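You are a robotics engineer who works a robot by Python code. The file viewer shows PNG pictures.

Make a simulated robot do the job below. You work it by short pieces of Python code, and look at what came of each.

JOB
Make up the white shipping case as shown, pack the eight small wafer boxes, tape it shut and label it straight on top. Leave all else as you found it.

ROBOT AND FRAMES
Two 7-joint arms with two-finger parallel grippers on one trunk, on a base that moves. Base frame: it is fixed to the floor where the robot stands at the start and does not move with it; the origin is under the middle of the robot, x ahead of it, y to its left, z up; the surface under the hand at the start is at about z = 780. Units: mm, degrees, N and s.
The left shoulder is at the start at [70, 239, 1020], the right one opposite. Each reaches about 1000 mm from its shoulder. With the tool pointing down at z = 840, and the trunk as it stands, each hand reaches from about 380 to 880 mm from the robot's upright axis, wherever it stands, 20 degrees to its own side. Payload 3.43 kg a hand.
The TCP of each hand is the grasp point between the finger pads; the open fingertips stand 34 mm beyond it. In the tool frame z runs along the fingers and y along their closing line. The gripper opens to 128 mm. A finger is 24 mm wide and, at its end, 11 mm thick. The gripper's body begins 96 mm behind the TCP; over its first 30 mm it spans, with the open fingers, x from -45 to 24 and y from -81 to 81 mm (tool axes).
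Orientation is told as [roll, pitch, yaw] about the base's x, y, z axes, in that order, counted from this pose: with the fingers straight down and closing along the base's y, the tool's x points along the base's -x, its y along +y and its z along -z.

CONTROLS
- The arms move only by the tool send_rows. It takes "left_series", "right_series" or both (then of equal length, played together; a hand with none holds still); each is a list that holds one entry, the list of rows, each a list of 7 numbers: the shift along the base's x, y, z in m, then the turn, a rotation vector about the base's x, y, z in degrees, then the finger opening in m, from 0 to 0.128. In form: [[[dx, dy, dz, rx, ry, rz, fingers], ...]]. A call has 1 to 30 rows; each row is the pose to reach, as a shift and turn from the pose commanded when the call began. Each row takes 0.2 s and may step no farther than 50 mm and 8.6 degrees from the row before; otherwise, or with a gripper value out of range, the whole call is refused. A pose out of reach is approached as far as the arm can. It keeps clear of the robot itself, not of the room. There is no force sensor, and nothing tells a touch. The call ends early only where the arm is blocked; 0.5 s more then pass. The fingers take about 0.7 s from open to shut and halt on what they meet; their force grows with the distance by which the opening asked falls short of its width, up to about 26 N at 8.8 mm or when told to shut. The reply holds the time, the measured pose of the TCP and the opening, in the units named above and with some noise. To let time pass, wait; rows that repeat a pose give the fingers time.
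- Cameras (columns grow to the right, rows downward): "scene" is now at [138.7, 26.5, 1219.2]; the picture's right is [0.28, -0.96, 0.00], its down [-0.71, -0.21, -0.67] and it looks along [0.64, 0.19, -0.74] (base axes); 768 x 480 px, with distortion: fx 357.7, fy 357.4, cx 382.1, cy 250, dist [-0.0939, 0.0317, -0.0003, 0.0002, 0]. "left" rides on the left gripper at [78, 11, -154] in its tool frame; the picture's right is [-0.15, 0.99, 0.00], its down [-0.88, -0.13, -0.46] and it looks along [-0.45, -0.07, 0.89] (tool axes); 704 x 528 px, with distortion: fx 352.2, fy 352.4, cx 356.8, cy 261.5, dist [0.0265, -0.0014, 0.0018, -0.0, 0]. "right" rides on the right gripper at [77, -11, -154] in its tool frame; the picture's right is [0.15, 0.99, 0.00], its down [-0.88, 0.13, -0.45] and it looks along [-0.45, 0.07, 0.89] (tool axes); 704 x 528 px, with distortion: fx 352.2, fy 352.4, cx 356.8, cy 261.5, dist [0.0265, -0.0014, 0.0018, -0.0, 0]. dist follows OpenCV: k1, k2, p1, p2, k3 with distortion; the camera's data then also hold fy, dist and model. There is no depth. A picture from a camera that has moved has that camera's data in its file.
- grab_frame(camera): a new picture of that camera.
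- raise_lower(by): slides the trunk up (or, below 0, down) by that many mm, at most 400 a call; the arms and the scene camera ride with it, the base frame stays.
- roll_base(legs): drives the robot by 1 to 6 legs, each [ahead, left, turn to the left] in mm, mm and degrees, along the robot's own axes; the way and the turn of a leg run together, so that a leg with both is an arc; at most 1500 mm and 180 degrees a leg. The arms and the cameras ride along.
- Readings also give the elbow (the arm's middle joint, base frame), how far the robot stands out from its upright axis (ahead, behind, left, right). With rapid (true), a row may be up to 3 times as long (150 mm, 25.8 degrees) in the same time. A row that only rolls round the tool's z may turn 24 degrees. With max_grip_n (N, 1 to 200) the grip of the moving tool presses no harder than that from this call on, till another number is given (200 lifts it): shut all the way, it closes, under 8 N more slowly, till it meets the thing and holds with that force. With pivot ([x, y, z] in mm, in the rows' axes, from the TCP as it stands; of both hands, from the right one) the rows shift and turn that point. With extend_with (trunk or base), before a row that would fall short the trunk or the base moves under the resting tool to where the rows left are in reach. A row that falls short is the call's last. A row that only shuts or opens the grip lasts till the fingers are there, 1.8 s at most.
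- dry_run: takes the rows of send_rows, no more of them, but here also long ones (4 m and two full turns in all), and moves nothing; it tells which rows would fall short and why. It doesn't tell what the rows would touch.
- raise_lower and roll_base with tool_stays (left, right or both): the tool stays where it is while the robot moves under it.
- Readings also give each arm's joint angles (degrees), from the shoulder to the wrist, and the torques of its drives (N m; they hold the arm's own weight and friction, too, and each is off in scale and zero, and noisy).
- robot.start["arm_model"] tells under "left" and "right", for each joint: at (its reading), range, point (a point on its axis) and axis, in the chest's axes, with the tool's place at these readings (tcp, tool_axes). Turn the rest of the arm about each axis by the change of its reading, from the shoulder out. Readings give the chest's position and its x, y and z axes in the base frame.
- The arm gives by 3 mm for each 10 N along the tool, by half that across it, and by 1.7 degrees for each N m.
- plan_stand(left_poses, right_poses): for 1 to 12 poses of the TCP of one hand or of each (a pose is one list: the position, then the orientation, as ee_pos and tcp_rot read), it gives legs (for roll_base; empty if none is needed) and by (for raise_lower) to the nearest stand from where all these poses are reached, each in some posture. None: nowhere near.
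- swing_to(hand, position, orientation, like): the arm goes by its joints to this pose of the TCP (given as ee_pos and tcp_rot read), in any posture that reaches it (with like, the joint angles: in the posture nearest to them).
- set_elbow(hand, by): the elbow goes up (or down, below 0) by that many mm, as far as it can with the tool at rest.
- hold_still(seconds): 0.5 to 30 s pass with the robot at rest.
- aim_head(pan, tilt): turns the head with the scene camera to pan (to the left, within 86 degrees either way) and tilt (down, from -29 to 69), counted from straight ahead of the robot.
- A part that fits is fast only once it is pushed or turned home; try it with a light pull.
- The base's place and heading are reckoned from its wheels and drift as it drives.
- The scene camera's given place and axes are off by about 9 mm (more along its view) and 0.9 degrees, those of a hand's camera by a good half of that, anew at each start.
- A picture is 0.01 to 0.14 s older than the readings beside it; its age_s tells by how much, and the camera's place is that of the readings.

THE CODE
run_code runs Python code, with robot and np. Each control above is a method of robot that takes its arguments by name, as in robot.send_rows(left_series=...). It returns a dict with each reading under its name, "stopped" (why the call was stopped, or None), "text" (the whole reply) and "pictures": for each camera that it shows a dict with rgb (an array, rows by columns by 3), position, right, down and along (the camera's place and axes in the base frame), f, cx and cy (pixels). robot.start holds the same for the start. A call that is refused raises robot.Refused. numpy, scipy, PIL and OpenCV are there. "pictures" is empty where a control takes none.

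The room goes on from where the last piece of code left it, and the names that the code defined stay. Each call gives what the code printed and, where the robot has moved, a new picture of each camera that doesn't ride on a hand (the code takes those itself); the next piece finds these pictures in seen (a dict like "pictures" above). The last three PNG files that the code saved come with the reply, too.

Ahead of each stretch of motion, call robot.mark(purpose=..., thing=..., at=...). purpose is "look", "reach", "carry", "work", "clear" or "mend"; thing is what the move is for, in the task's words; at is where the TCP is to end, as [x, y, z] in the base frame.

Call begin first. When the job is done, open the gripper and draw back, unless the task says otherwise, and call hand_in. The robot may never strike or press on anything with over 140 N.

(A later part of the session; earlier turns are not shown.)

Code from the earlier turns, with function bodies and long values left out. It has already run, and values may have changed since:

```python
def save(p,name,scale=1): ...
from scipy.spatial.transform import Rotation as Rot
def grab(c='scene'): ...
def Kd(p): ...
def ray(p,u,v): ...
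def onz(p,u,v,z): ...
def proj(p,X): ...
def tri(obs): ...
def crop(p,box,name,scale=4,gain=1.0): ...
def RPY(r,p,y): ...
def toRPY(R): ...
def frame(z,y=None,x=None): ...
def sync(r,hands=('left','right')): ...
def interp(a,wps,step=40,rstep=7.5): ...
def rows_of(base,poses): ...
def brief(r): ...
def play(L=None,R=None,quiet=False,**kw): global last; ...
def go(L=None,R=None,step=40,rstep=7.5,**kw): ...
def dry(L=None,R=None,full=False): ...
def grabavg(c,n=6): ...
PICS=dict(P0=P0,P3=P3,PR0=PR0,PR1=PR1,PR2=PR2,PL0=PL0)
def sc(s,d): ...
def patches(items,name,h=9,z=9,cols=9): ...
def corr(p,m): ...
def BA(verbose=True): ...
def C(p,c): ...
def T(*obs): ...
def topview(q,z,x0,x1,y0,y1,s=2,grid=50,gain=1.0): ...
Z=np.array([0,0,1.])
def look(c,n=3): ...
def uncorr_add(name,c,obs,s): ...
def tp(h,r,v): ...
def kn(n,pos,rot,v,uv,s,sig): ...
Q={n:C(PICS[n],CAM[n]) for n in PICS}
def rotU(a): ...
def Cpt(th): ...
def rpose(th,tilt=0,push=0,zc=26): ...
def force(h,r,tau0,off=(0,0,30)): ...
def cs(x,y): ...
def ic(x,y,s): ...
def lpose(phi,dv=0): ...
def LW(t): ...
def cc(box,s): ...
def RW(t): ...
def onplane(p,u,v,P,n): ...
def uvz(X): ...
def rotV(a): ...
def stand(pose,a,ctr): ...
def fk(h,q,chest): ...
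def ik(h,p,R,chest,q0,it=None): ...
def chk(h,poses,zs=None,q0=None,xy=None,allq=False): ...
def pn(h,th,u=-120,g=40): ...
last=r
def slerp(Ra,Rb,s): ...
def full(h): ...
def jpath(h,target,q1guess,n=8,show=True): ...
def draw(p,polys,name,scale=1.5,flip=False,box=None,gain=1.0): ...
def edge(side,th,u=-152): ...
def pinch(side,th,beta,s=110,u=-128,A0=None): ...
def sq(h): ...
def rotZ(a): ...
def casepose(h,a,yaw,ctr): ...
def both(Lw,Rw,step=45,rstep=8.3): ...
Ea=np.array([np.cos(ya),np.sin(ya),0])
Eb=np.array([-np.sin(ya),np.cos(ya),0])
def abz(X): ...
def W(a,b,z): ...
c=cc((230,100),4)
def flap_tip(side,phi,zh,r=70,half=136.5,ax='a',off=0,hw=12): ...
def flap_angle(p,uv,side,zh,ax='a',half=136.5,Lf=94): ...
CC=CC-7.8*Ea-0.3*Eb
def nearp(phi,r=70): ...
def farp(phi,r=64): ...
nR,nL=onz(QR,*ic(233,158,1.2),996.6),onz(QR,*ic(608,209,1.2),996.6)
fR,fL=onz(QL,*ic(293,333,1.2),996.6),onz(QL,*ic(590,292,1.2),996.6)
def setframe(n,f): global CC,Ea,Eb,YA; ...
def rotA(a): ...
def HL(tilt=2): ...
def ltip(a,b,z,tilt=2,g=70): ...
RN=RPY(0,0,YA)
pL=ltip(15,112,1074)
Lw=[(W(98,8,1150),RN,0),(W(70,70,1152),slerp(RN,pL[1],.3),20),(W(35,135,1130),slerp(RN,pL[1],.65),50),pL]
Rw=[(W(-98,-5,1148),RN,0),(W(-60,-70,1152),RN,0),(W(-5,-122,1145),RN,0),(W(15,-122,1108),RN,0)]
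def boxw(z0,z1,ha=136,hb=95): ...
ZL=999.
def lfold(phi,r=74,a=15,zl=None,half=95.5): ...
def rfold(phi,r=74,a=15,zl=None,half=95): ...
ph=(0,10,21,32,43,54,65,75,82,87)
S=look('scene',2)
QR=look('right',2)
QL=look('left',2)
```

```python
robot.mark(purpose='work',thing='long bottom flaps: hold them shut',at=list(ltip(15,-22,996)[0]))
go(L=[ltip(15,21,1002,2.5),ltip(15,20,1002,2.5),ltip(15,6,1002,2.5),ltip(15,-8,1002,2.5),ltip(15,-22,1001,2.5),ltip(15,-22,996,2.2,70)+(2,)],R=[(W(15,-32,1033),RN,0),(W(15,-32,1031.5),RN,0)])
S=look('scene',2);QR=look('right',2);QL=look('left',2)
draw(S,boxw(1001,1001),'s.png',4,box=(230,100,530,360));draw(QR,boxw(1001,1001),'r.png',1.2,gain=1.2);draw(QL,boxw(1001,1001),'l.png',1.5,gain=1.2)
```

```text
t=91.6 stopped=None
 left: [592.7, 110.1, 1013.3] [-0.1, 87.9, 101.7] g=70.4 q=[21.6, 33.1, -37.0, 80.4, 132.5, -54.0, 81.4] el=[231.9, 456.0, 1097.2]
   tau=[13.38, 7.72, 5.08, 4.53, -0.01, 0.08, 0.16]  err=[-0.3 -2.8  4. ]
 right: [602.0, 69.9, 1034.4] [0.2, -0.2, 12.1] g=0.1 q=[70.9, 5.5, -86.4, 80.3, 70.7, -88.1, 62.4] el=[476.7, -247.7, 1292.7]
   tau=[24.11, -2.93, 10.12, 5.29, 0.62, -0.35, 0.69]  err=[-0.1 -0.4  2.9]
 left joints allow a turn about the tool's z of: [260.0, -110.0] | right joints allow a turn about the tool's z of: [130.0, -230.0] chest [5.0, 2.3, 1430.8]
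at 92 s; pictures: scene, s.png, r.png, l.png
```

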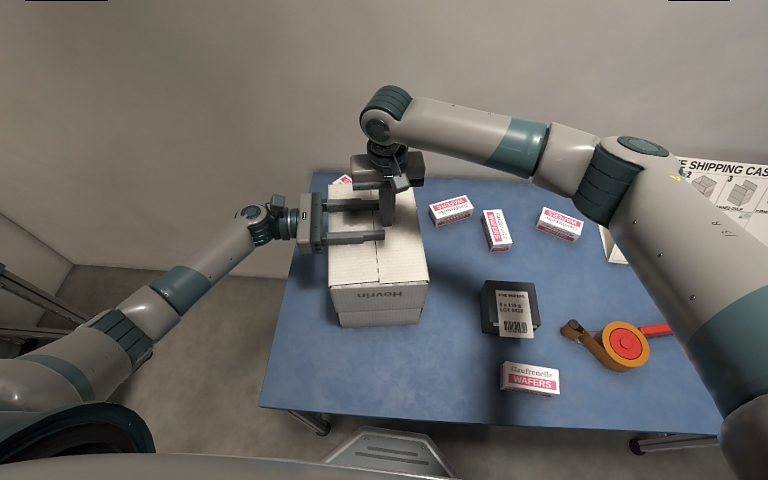

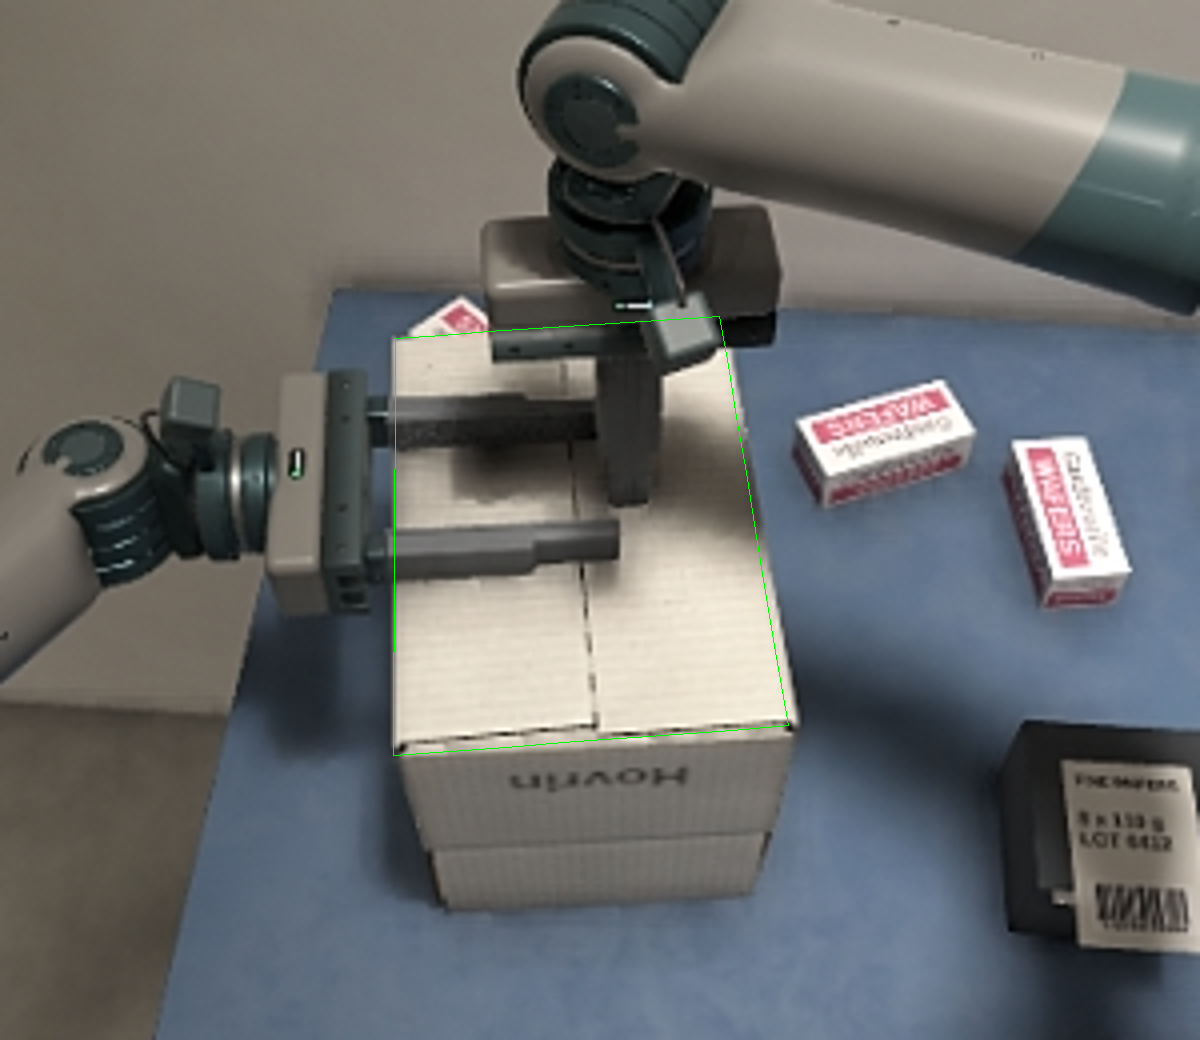

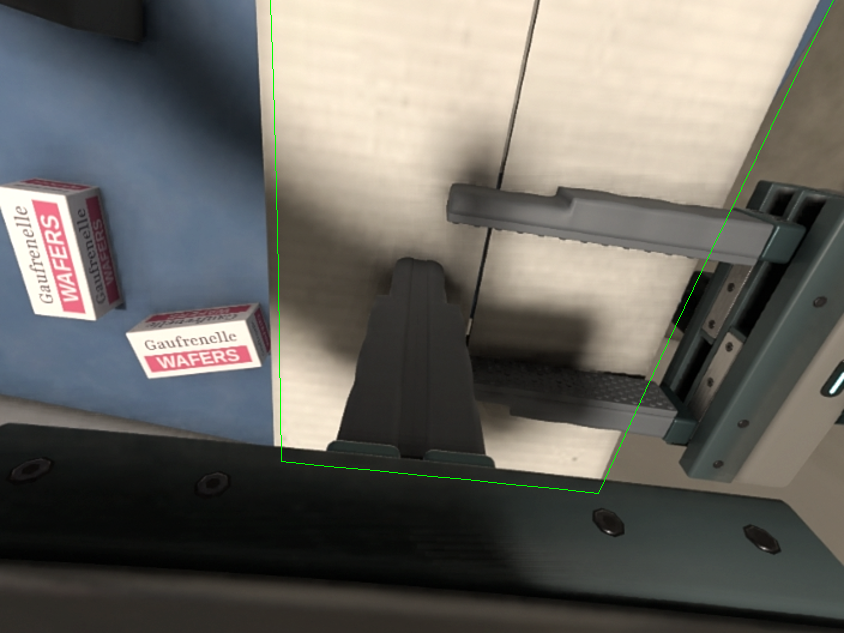

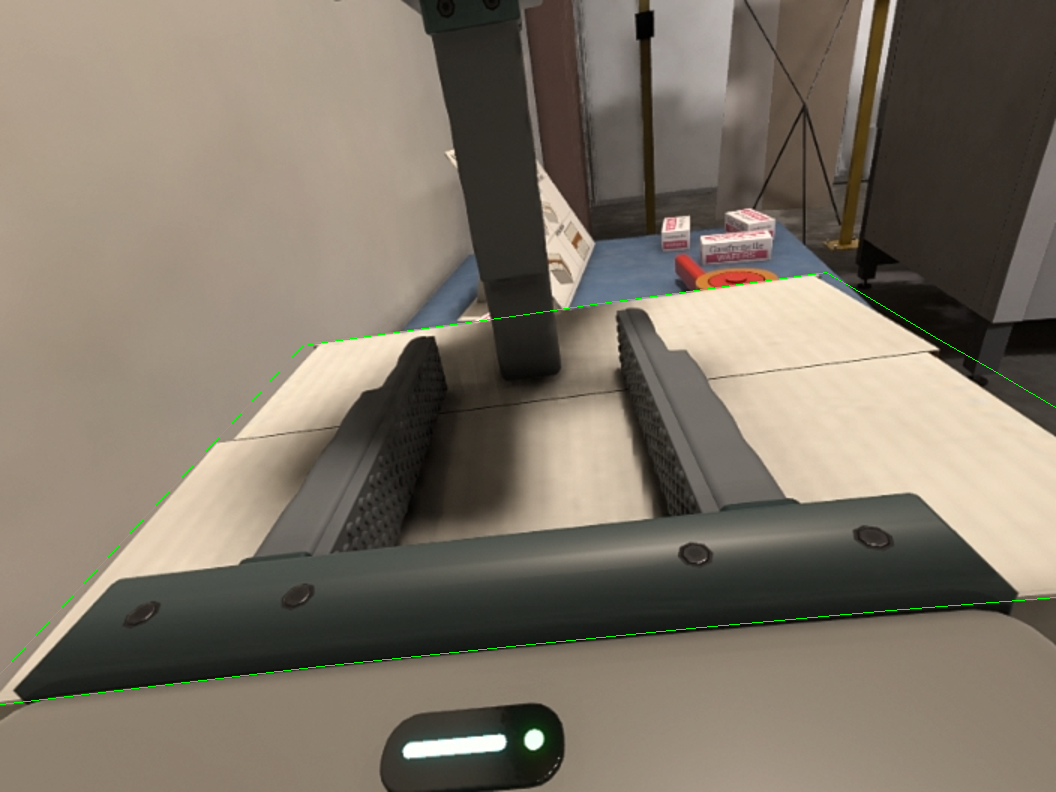

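```python
PICS['S5']=None;PICS.pop('S5')
print('roller',tri([(Q['P3'],*ic(845,479,2)),(Q['PR1'],*ic(620,220,1.5)),(Q['S4'],*ic(1213,591,2))]))
print('hub',tri([(Q['P3'],*ic(966,450,2)),(Q['PR1'],*ic(404,120,1.5)),(Q['S4'],*ic(1340,632,2))]))
for pt in ((86,183),(106,215),(316,164),(326,195)): print(onz(Q['PR1'],*ic(*pt,1.5),821))
G0=dict(O=np.array([487.,-385.5,807.]),e1=np.array([0.24,-0.971,0]))
G0['e1']/=np.linalg.norm(G0['e1'])
def gunframe(O,e1,n):
    return np.array(O,float),Rot.from_matrix(np.c_[e1,np.cross(n,e1),n])
def grasp_in_gun(T,side,e1=200,e2=38,nn=-10):
    t=np.radians(T);z=np.array([-np.sin(t),0,np.cos(t)]);x=side*np.array([np.cos(t),0,np.sin(t)])
    return np.array([e1,e2,nn],float),frame(z,x=x)
def tool_from_gun(gf,gr): return gf[0]+gf[1].apply(gr[0]),gf[1]*gr[1]
def guse(a,z,al,b=0):
    s=-Ea;e1=np.cos(np.radians(al))*s+np.sin(np.radians(al))*Z
    return gunframe(W(a,b,z),e1,Eb)
gpick=gunframe(G0['O'],G0['e1'],-Z)
for T_ in (35,):
  for side in (1,-1):
    gr=grasp_in_gun(T_,side)
    ps=[tool_from_gun(gpick,gr)]
    print(T_,side,toRPY(ps[0][1]))
    chk('right',ps,zs=(1430,1300),q0=[70,60,-90,90,80,-70,-40 if side==1 else 130],allq=False)
    for top in (1001,905):
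        ps=[tool_from_gun(guse(*x),gr) for x in ((149,top-50,82),(149,top,80),(100,top+12,70),(-136,top+12,45),(-149,top-50,40),(-149,top-50,60))]
        for q0 in ([60,10,-80,70,100,-60,-40],[60,10,-80,70,100,-60,130]):
            chk('right',ps,zs=(1430,1300),q0=q0)
```

```text
roller (array([ 487.18, -384.28,  833.02]), [1.228087471879041, 0.9887580495011348, 1.583040525979791])
hub (array([ 454.1 , -500.7 ,  834.92]), [0.3214623920713307, 1.317568167141272, 1.596648571205538])
[ 515.08 -679.42  821.  ]
[ 532.48 -675.34  821.  ]
[ 485.06 -551.95  821.  ]
[ 501.19 -548.52  821.  ]
35 1 [  0.   -35.   103.88]
right 1430 ['X17'] [  47.   42.  -91.   10.  136.  -83. -151.] [ 322. -502. 1201.]
right 1300 ['32'] [  52.   62.  -79.   48.  123.  -83. -130.] [ 255. -604. 1167.]
right 1430 ['31', '34', '46', 'X39', 'X10', '4'] [ 23.  30. -47. 140.  55. -65. 137.] [ 242. -430. 1085.]
right 1300 ['33', '34', '47', 'X80', 'X91', 'X21'] [ 45.  27. -45. 144.  68. -73. 155.] [ 364. -413. 1038.]
right 1430 ['30', '34', '46', 'X39', 'X10', '4'] [ 23.  30. -48. 140.  55. -65. 137.] [ 245. -433. 1089.]
right 1300 ['32', '34', '46', 'X80', 'X91', 'X21'] [ 45.  27. -45. 144.  68. -73. 154.] [ 364. -413. 1038.]
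right 1430 ['26', '31', '45', '4', '12', '14'] [ 19.  35. -56. 130.  53. -49. 127.] [ 209. -459. 1088.]
right 1300 ['32', '34', '46', 'X55', 'X35', '1'] [ 29.  30. -48. 143.  57. -67. 143.] [ 275. -430.  974.]
right 1430 ['25', '31', '45', '4', '12', '14'] [ 19.  34. -56. 130.  53. -49. 127.] [ 207. -458. 1087.]
right 1300 ['31', '34', '46', 'X55', 'X35', '1'] [ 29.  30. -48. 143.  57. -67. 143.] [ 275. -430.  974.]
35 -1 [  0.    35.   -76.12]
right 1430 ['X17'] [ 48.  42. -93.  10. 138. -83.  29.] [ 322. -502. 1201.]
right 1300 ['33'] [ 53.  63. -81.  48. 124. -82.  50.] [ 256. -604. 1170.]
right 1430 ['30', '34', '46', 'X39', 'X10', '4'] [ 53.  41. -84. 140.  41. -40. -16.] [ 348. -496. 1226.]
right 1300 ['32', '34', '46', 'X80', 'X91', 'X21'] [ 106.   35. -119.  144.   20.  -21.   38.] [ 426. -464. 1388.]
right 1430 ['X310', 'X325', 'X331', 'X453', 'X419', 'X423'] [  45.   -6.  -81.    2.  164. -104.  172.] [ 373. -162. 1134.]
right 1300 ['X358', 'X369', 'X377', 'X526', 'X502', 'X499'] [  58.   -9.  -83.    2.  164. -113.  172.] [ 429. -141. 1084.]
right 1430 ['25', '31', '45', '4', '12', '14'] [ 30.  39. -70. 130.  48. -40. -42.] [ 257. -484. 1131.]
right 1300 ['31', '34', '46', 'X55', 'X35', '1'] [ 60.  41. -85. 143.  42. -41. -10.] [ 370. -495. 1129.]
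right 1430 ['X270', 'X286', 'X288', 'X389', 'X347', 'X357'] [ 38.  -4. -80.   2. 164. -97. 172.] [ 336. -173. 1098.]
right 1300 ['X324', 'X338', 'X345', 'X473', 'X442', 'X444'] [  48.   -7.  -81.    2.  164. -107.  172.] [ 387. -157. 1021.]
at 92 s; pictures: none, as the robot has not moved
```

```python
e=np.array([523.8-493.1,-677.4+550.2,0]);G0['e1']=e/np.linalg.norm(e);G0['O']=np.array([487.,-384.8,807.])
gpick=gunframe(G0['O'],G0['e1'],-Z)
for P_ in ([493.1,-550.2,821],[523.8,-677.4,821],[454.1,-501.5,835],[466,-402.5,833]): print(gpick[1].inv().apply(np.array(P_)-gpick[0]))
gr=grasp_in_gun(22,-1,e1=192,e2=33,nn=-10.5)
pk=tool_from_gun(gpick,gr);print(pk[0],toRPY(pk[1]))
pre=(pk[0]+np.array([0,0,120])-25*pk[1].apply([0,0,1]),pk[1],70)
Rw=[(W(15,-45,1080),RN,0),((570,-250,1050),slerp(RN,pk[1],.45),30),pre]
stroke=[tool_from_gun(guse(*x),gr)+(0,) for x in ((200,951,82),(149,951,82),(149,1001,80),(100,1013,70),(-136,1013,52),(-149,951,42),(-149,951,60))]
mid=((600,-300,1100),slerp(pk[1],stroke[0][1],.5),0)
_=dry(R=Rw+[pk+(70,),pre,mid]+stroke)
chk('right',Rw+[pk,pre,mid]+stroke,allq=True)
```

```text
[162.21  32.88 -14.  ]
[293.07  32.88 -14.  ]
[105.72  59.36 -28.  ]
[ 12.28  24.57 -26.  ]
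[ 499.97 -579.18  817.5 ] [  0.    22.   -76.43]
right hand would fall short: row 7 (row 7: the arm is stretched; short by 12.0 mm and 6.0 degrees; another posture of the arm reaches the last pose; with extend_with the robot looks for a place from which the rows are in reach)
    [ 605.   58. 1080.] [ 83.   7. -98.  83.  84. -80.  65.] [ 497. -257. 1376.] 30
    [ 570 -250 1050] [  81.   47. -100.   99.   92.  -72.   79.] [ 383. -529. 1374.] 43
    [ 502. -588.  961.] [ 62.  69. -93.  67. 115. -68.  64.] [ 232. -628. 1346.] 47
    [ 500. -579.  818.] [ 46.  55. -85.  44. 117. -64.  50.] [ 272. -569. 1245.] 42
    [ 502. -588.  961.] [ 58.  69. -85.  67. 112. -70.  65.] [ 227. -628. 1336.] 45
    [ 600 -300 1100] [  86.   41. -117.   59.  148.  -89.  160.] [ 414. -495. 1393.] 12
    [ 784.  131. 1146.] [ 57. -13. -56.   2. 164. -59. 172.] [ 427. -112. 1226.] X275
    [ 734.  121. 1146.] [ 56. -12. -61.   2. 164. -69. 172.] [ 425. -125. 1215.] X286
    [ 728.  119. 1196.] [ 59. -11. -62.   2. 164. -73. 172.] [ 436. -126. 1235.] X300
    [ 647.  102. 1205.] [ 60.  -9. -71.   2. 164. -86. 172.] [ 439. -141. 1232.] X298
    [ 360.   40. 1185.] [  48.   -8.  -80.    2.  164. -112.  172.] [ 387. -149. 1154.] X405
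    [ 319.   32. 1104.] [  40.   -6.  -80.    2.  164. -110.  172.] [ 348. -162. 1112.] X368
    [ 371.   43. 1134.] [  43.   -6.  -81.    2.  164. -109.  172.] [ 366. -158. 1129.] X374
right 1430.8 ['30', '43', '47', '42', '45', '12', 'X275', 'X286', 'X300', 'X298', 'X405', 'X368', 'X374'] [  43.   -6.  -81.    2.  164. -109.  172.] [ 366. -158. 1129.]
at 92 s; pictures: scene
```

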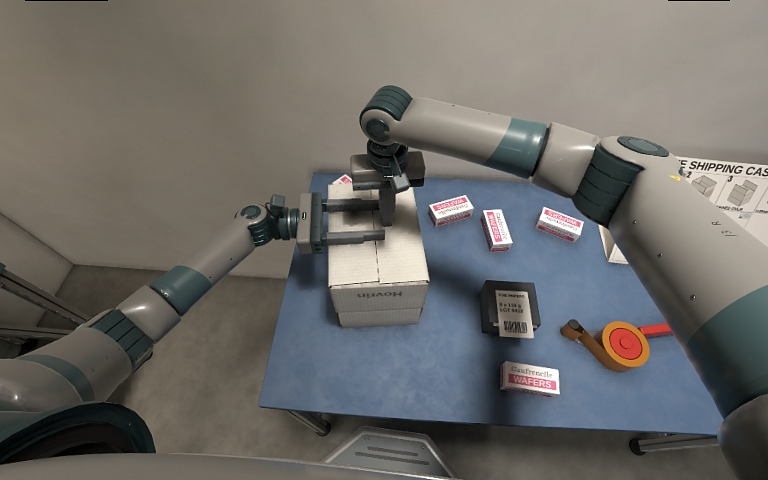

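```python
robot.mark(purpose='reach',thing='tape gun',at=list(pk[0]))
go(L=[ltip(15,-22,993,2.2,70)+(2,)],R=[(W(15,-32,1040),RN,0,2)]+Rw,step=45,rstep=8.3)
S=look('scene',2);QR=look('right',4);QL=look('left',2)
def gun_outline(gf):
    O,R=gf;f=lambda P:O+R.apply(np.array(P,float));t=np.linspace(0,2*np.pi,25)
    circ=lambda c1,c2,r,n:[f([c1+r*np.cos(x),c2+r*np.sin(x),n]) for x in t]
    return [circ(0,0,12,-26),circ(105.7,59.4,53,-26),[f(p) for p in ([162,23,-14],[293,23,-14],[293,43,-14],[162,43,-14],[162,23,-14])],[f([12,24.5,-25]),f([12,24.5,25])],[f([0,0,-26]),f([0,0,26])]]
draw(QR,gun_outline(gpick),'r.png',1.6,gain=1.3);draw(S,boxw(1001,1001)+gun_outline(gpick),'s.png',2.6,box=(230,100,768,440));draw(QL,boxw(1001,1001),'l.png',1.5,gain=1.2)
```

```text
t=96.4 stopped=None
 left: [593.4, 108.9, 1011.7] [-0.4, 87.9, 101.5] g=70.4 q=[22.2, 33.2, -38.0, 79.6, 133.8, -53.9, 80.3] el=[231.3, 458.0, 1097.4]
   tau=[12.42, 9.07, 4.37, 4.19, -0.52, 0.35, 0.19]  err=[ 0.4 -4.   5.4]
 right: [504.1, -588.4, 960.1] [0.2, 21.7, -76.3] g=69.9 q=[47.7, 69.0, -69.1, 68.4, 105.3, -74.1, 66.9] el=[211.6, -628.2, 1316.8]
   tau=[14.27, 17.37, 9.83, 1.96, 0.37, -0.67, 0.7]  err=[ 1.9 -0.1 -0.6]
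 left joints allow a turn about the tool's z of: [260.0, -110.0] | right joints allow a turn about the tool's z of: [100.0, -240.0] chest [2.0, -2.2, 1430.3]
at 96 s; pictures: scene, r.png, s.png, l.png
```

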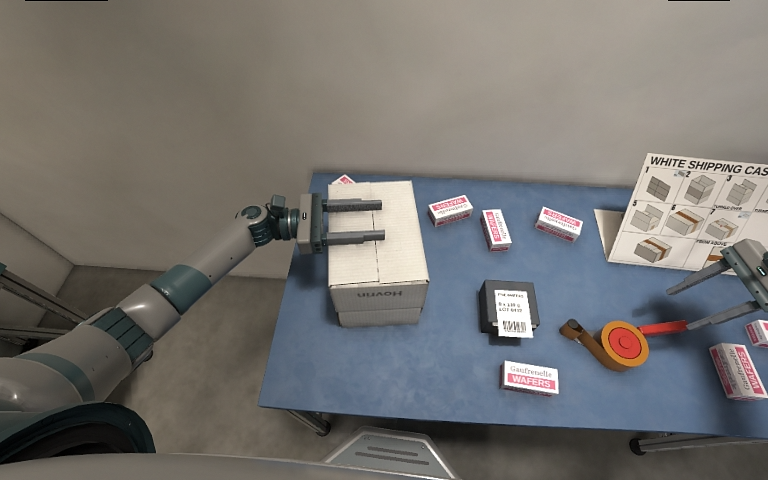

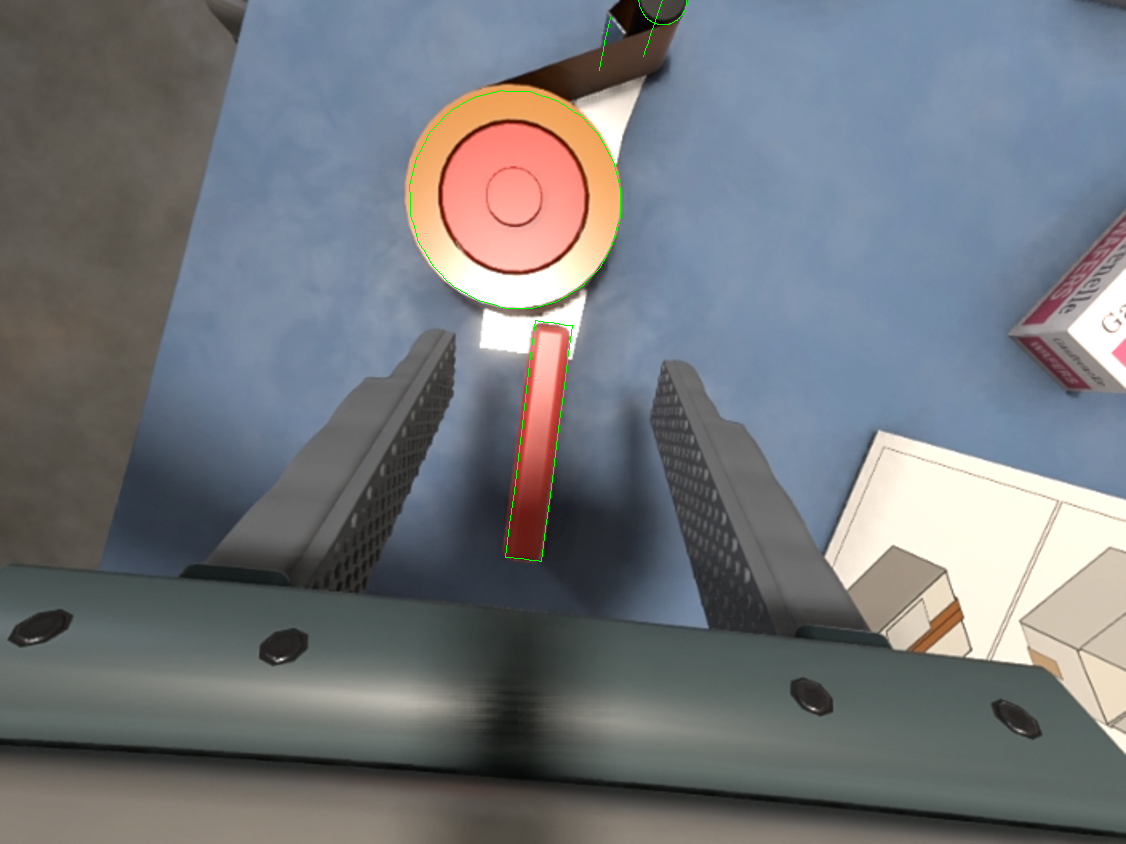

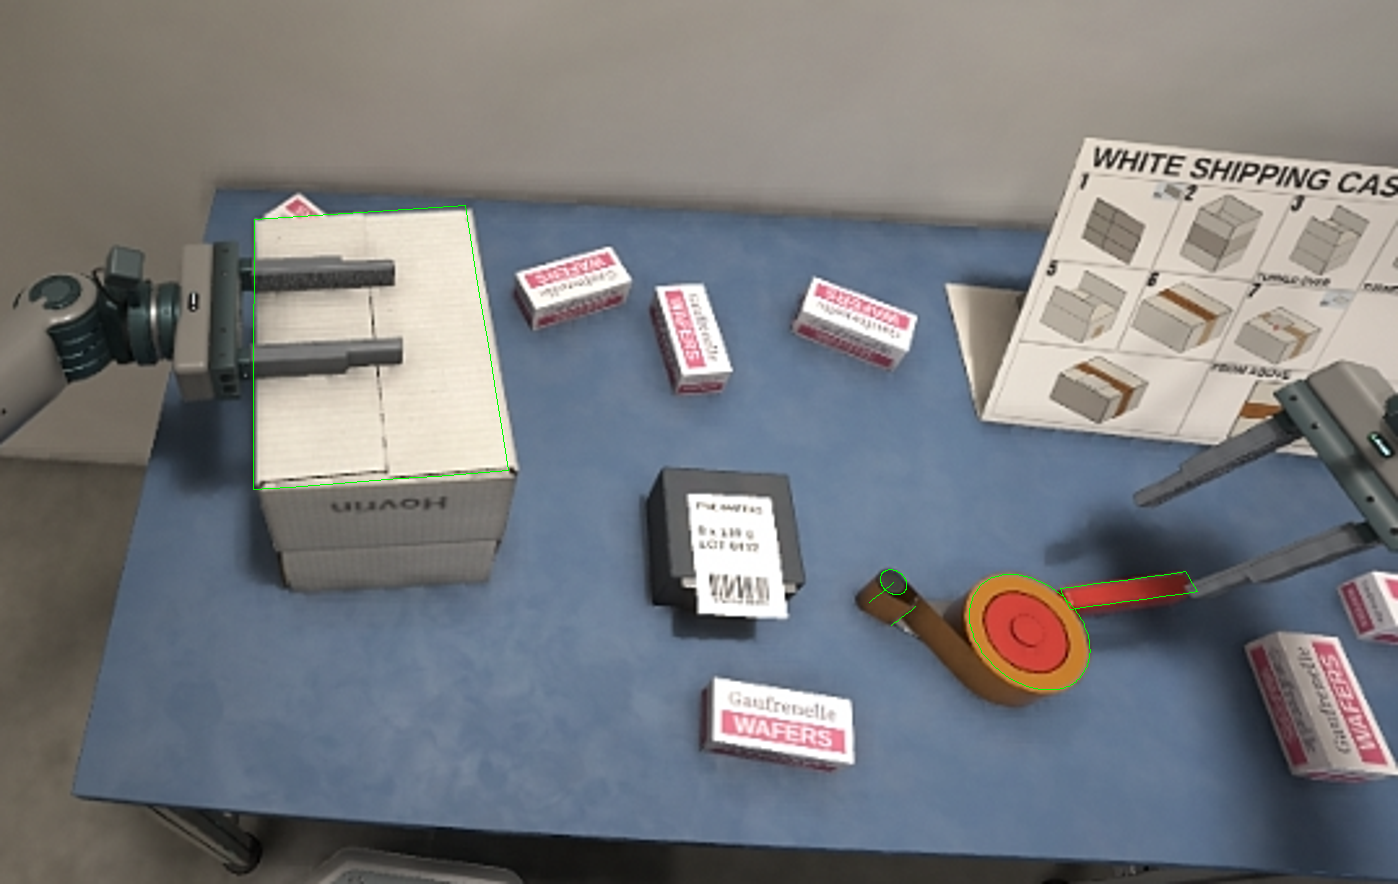

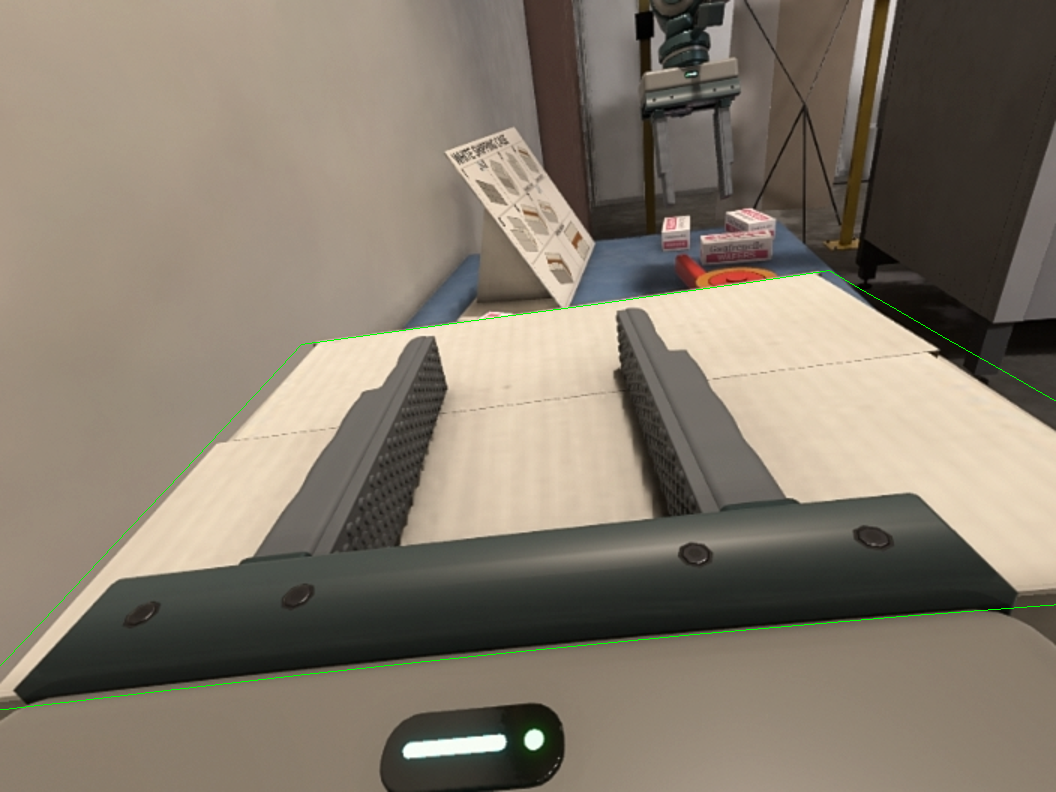

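```python
gr=grasp_in_gun(22,-1,e1=192,e2=33,nn=-11.5)
pk=tool_from_gun(gpick,gr)
go(R=[(pk[0]-25*pk[1].apply([0,0,1])+10*Z,pk[1],52),(pk[0],pk[1],46,3),(None,None,0,1)])
PKm=(np.array(last['right_ee_pos']),RPY(*last['right_tcp_rot']))
QRa=look('right',3);draw(QRa,gun_outline(gpick),'r0.png',1.3,gain=1.3)
robot.mark(purpose='carry',thing='tape gun',at=list(tool_from_gun(guse(158,951,82),gr)[0]))
go(R=[(pk[0]+15*Z,None,0,2),(pk[0]+130*Z,None,0)])
def gun_now(gr_=None,r=None):
    gr_=gr_ or gr;r=r or last;R=RPY(*r['right_tcp_rot'])*gr_[1].inv()
    return np.array(r['right_ee_pos'])-R.apply(gr_[0]),R
S=look('scene',2);QR=look('right',3)
draw(QR,gun_outline(gun_now()),'r.png',1.3,gain=1.3);draw(S,gun_outline(gun_now()),'s.png',5,box=(530,200,768,400))
```

```text
t=98.9 stopped=None
 left: [593.3, 109.1, 1011.7] [-0.4, 87.9, 101.5] g=70.4 q=[22.2, 33.1, -38.0, 79.4, 133.8, -54.0, 80.2] el=[233.8, 457.7, 1100.6]
   tau=[12.87, 8.76, 4.24, 3.93, -0.54, 0.17, 0.18]  err=[ 0.3 -3.8  5.4]
 right: [498.6, -579.9, 818.3] [0.1, 21.8, -76.2] g=21.8 q=[40.5, 54.7, -70.0, 45.8, 107.1, -67.0, 53.1] el=[255.0, -573.7, 1234.7]
   tau=[16.15, 16.95, 7.65, 1.83, 0.49, -0.51, 0.5]  err=[-1.4 -0.7 -0.2]
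 right joints allow a turn about the tool's z of: [120.0, -220.0] chest [3.0, -0.9, 1431.5]
t=100.5 stopped=None
 left: [593.4, 108.8, 1011.6] [-0.1, 87.9, 101.6] g=70.4 q=[22.2, 33.2, -38.0, 79.6, 133.9, -53.9, 80.3] el=[235.6, 455.4, 1097.2]
   tau=[12.63, 9.09, 4.44, 4.04, -0.53, 0.51, 0.19]  err=[ 0.4 -4.1  5.3]
 right: [499.2, -580.4, 950.1] [0.2, 21.4, -76.2] g=21.8 q=[46.9, 69.0, -70.0, 69.7, 104.9, -72.1, 67.7] el=[208.7, -630.9, 1311.8]
   tau=[16.16, 18.06, 10.96, 2.39, 1.11, -0.95, 0.76]  err=[-0.8 -1.2  1.6]
 right joints allow a turn about the tool's z of: [100.0, -240.0] chest [4.8, -1.5, 1429.5]
at 101 s; pictures: scene, r0.png, r.png, s.png
```

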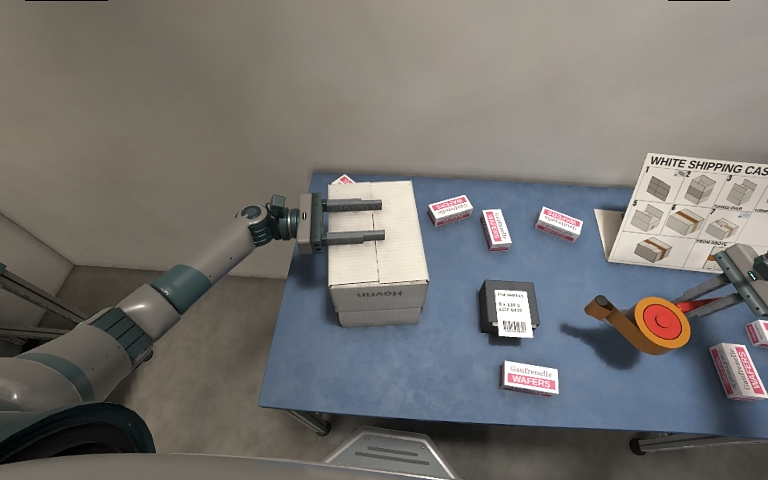

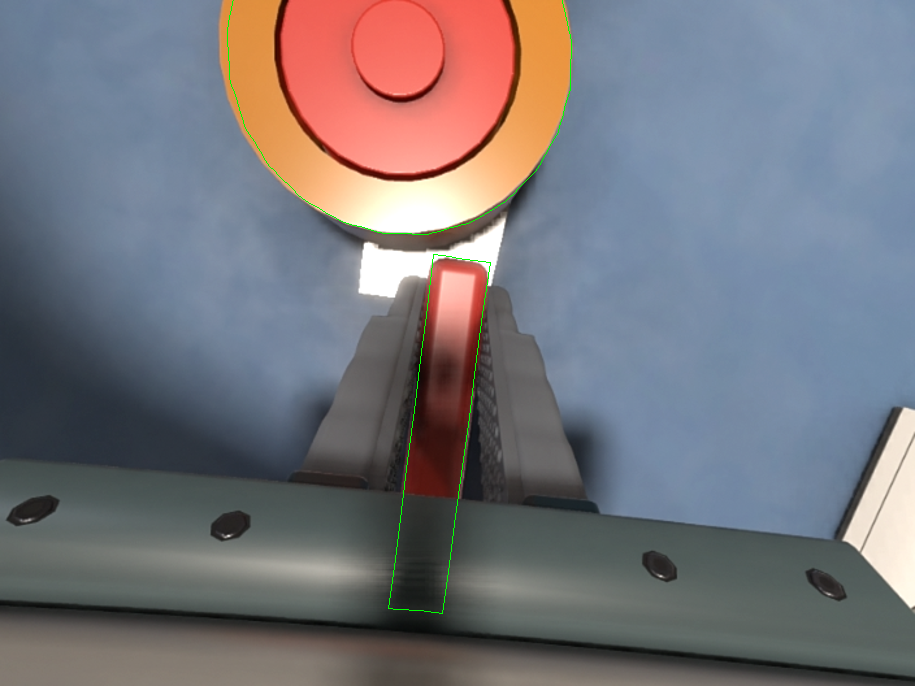

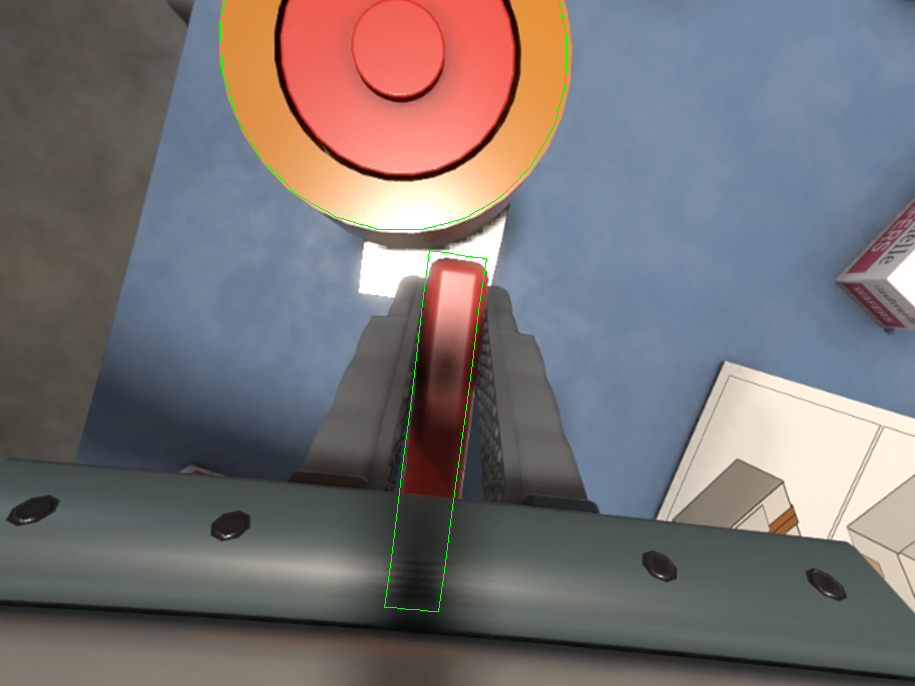

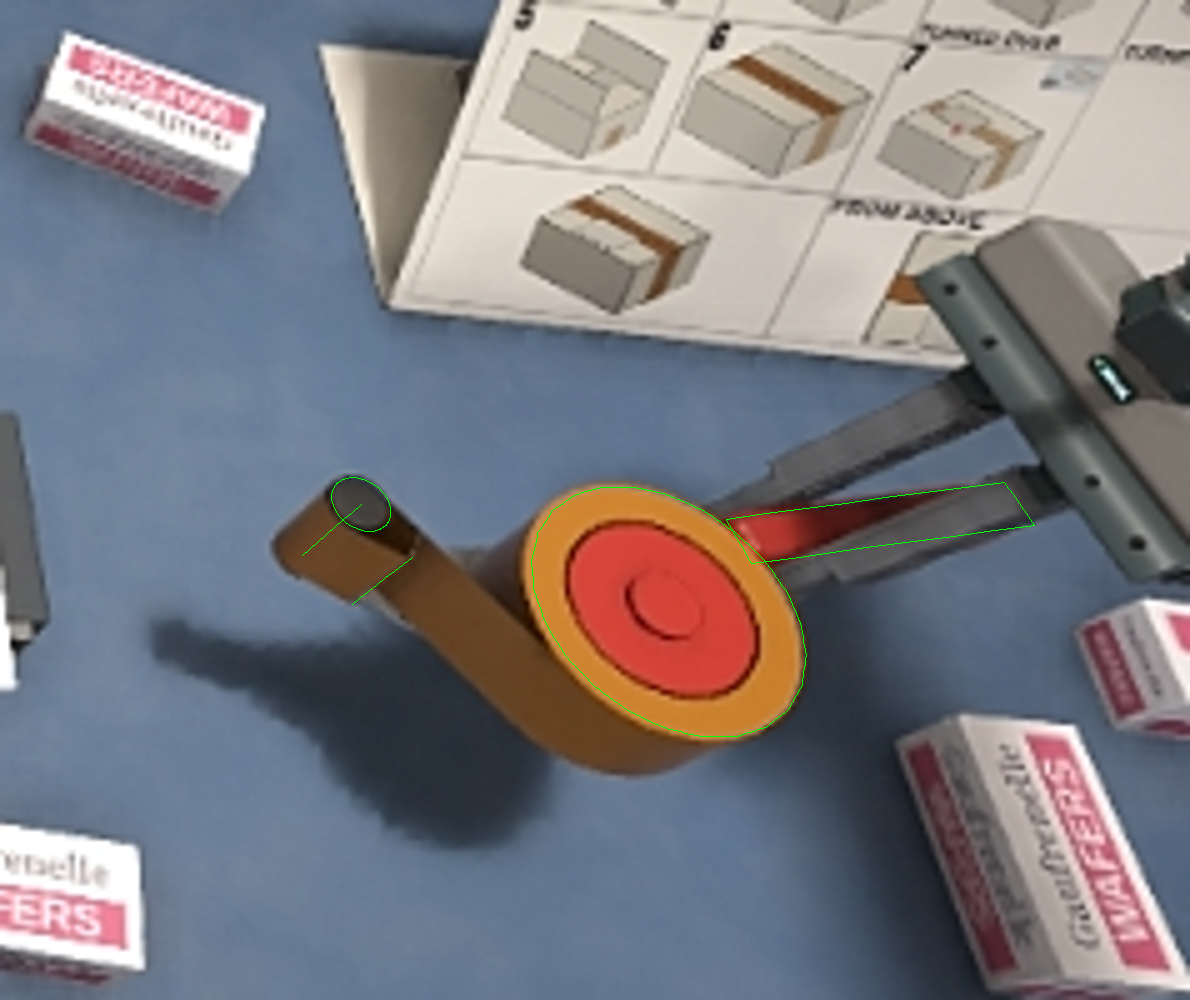

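```python
gr=(gpick[1].inv().apply(PKm[0]-gpick[0]),gpick[1].inv()*PKm[1]);print(gr[0])
gr=(gr[0],grasp_in_gun(22,-1)[1])
def Rg(tau,al): return rotA(-tau)*guse(0,0,al)[1]
def tcpg(p,tau,al): return (np.array(p,float),Rg(tau,al)*gr[1],0)
def gp(a,z,al,b=0): return tool_from_gun(guse(a,z,al,b),gr)+(0,)
B0=-3.5
TR=[tcpg((530,-520,1010),85,235),tcpg((570,-420,1080),72,195),tcpg((620,-290,1150),52,155),tcpg((670,-130,1205),28,118),tcpg((700,20,1232),8,93),gp(150,1030,84,B0),gp(160,1000,82,B0),gp(160,948,82,B0)]
stroke=[gp(*x,B0) for x in ((146,948,82),(146,1001,80),(100,1011,70),(-136,1011,54),(-149,951,42),(-149,951,65))]
_=dry(R=TR+stroke)
chk('right',TR+stroke,allq=True)
for w in TR: 
    R_=w[1]*gr[1].inv();print(abz(w[0]-R_.apply(gr[0])))
```

```text
[192.38  34.5  -11.3 ]
right hand would fall short: row 6, 7, 8, 9, 10, 11, 12, 13, 14 (row 6: the arm is stretched; short by 47.0 mm and 149.0 degrees; another posture of the arm reaches the last pose; with extend_with the robot looks for a place from which the rows are in reach)
    [ 530. -520. 1010.] [ 69.  62. -91.  69. 110. -84.  44.] [ 285. -606. 1348.] 31
    [ 570. -420. 1080.] [  88.   51. -112.   70.  122.  -88.   12.] [ 365. -555. 1406.] 27
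    [ 620. -290. 1150.] [  92.   40. -110.   69.  130.  -88.  -21.] [ 417. -497. 1434.] 27
    [ 670. -130. 1205.] [ 84.  32. -88.  67. 129. -83. -48.] [ 450. -442. 1393.] 32
    [ 700.   20. 1232.] [ 73.  21. -69.  64. 125. -71. -67.] [ 468. -368. 1325.] 39
    [ 744.  118. 1225.] [ 72.   6. -63.  44. 125. -70. -84.] [ 483. -258. 1310.] 29
    [ 748.  119. 1195.] [ 70.   5. -63.  41. 125. -69. -89.] [ 480. -250. 1297.] 28
    [ 748.  119. 1143.] [ 68.   2. -64.  34. 126. -70. -97.] [ 474. -229. 1281.] 25
    [ 734.  116. 1143.] [ 66.   5. -64.  42. 124. -68. -93.] [ 469. -254. 1267.] 28
    [ 727.  115. 1196.] [ 67.   9. -63.  52. 122. -65. -86.] [ 472. -282. 1280.] 32
    [ 649.   98. 1204.] [ 59.  20. -61.  82. 112. -53. -78.] [ 434. -364. 1235.] 43
    [ 368.   38. 1187.] [ 34.  40. -58. 139.  68. -40. -52.] [ 277. -496. 1151.] 5
    [ 321.   28. 1105.] [ 22.  45. -67. 136.  57. -26. -70.] [ 207. -523. 1134.] 8
    [ 389.   42. 1140.] [ 36.  40. -64. 130.  78. -38. -54.] [ 290. -494. 1159.] 14
right 1429.5 ['31', '27', '27', '32', '39', '29', '28', '25', '28', '32', '43', '5', '8', '14'] [ 36.  40. -64. 130.  78. -38. -54.] [ 290. -494. 1159.]
[-261.  -416.5 1014.2]
[-295.79 -422.22 1094.94]
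[-231.75 -420.55 1110.29]
[ -81.25 -304.23 1064.02]
[  55.7  -116.95 1041.97]
[ 150.    -3.5 1030. ]
[ 160.    -3.5 1000. ]
[160.   -3.5 948. ]
at 101 s; pictures: scene
```

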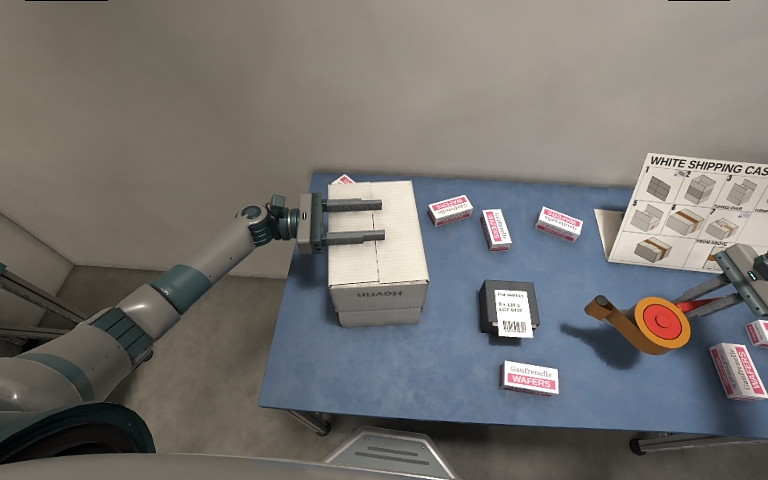

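```python
def rows_of(base,poses):
    out=[];prev=np.zeros(3)
    for p,R,g in poses:
        rv=(R*base[1].inv()).as_rotvec(degrees=True);n=np.linalg.norm(rv)
        if n>1e-6:
            alt=rv*(1-360/n)
            if np.linalg.norm(alt-prev)<np.linalg.norm(rv-prev): rv=alt
        prev=rv
        out.append([float(x) for x in list((p-base[0])/1000)+list(rv)+[min(0.128,max(0,g/1000))]])
    return out
TR[4]=tcpg((712,20,1236),8,91)
_=dry(R=TR+stroke)
```

```text
every row is in reach
at 101 s; pictures: scene
```

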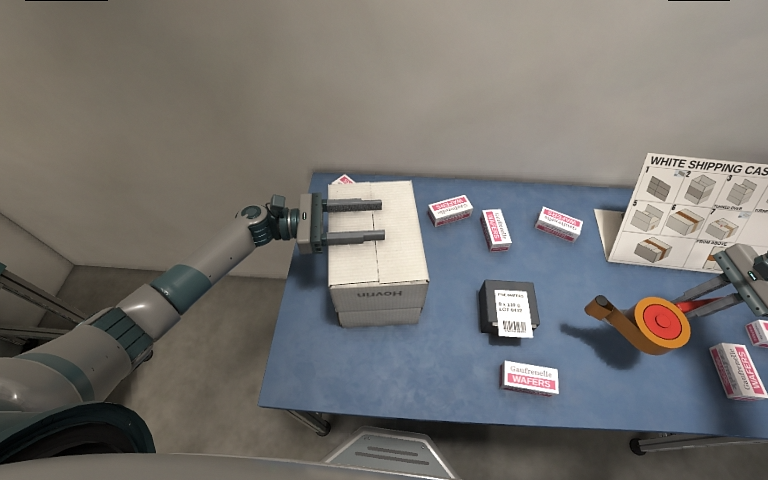

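```python
go(R=TR[:6],step=45,rstep=8.0)
S=look('scene',4);QR=look('right',3);QL=look('left',4)
ol=gun_outline(gun_now())
draw(S,ol+[[W(-136,B0,1001),W(136,B0,1001)]],'s.png',5,box=(290,40,530,260));draw(QL,ol,'l.png',2,gain=1.3);draw(QR,ol+boxw(1001,1001),'r.png',1.3,gain=1.3)
```

```text
t=108.1 stopped=None
 left: [592.2, 110.4, 1012.0] [-0.3, 88.1, 101.6] g=70.1 q=[22.0, 33.4, -38.0, 80.1, 133.8, -53.6, 80.4] el=[233.1, 457.9, 1098.1]
   tau=[12.4, 9.55, 4.65, 3.46, -0.54, 0.45, 0.15]  err=[-0.8 -2.5  5.7]
 right: [745.4, 117.3, 1225.8] [-13.9, -67.5, 115.1] g=21.8 q=[67.0, 3.4, -46.4, 45.7, 108.4, -76.5, -79.4] el=[472.9, -241.8, 1281.6]
   tau=[32.98, -2.63, 9.31, 9.84, 1.96, 0.05, 0.62]  err=[ 1.  -1.   0.9]
 right joints allow a turn about the tool's z of: [260.0, -90.0] chest [5.9, 1.4, 1428.6]
at 108 s; pictures: scene, s.png, l.png, r.png
```

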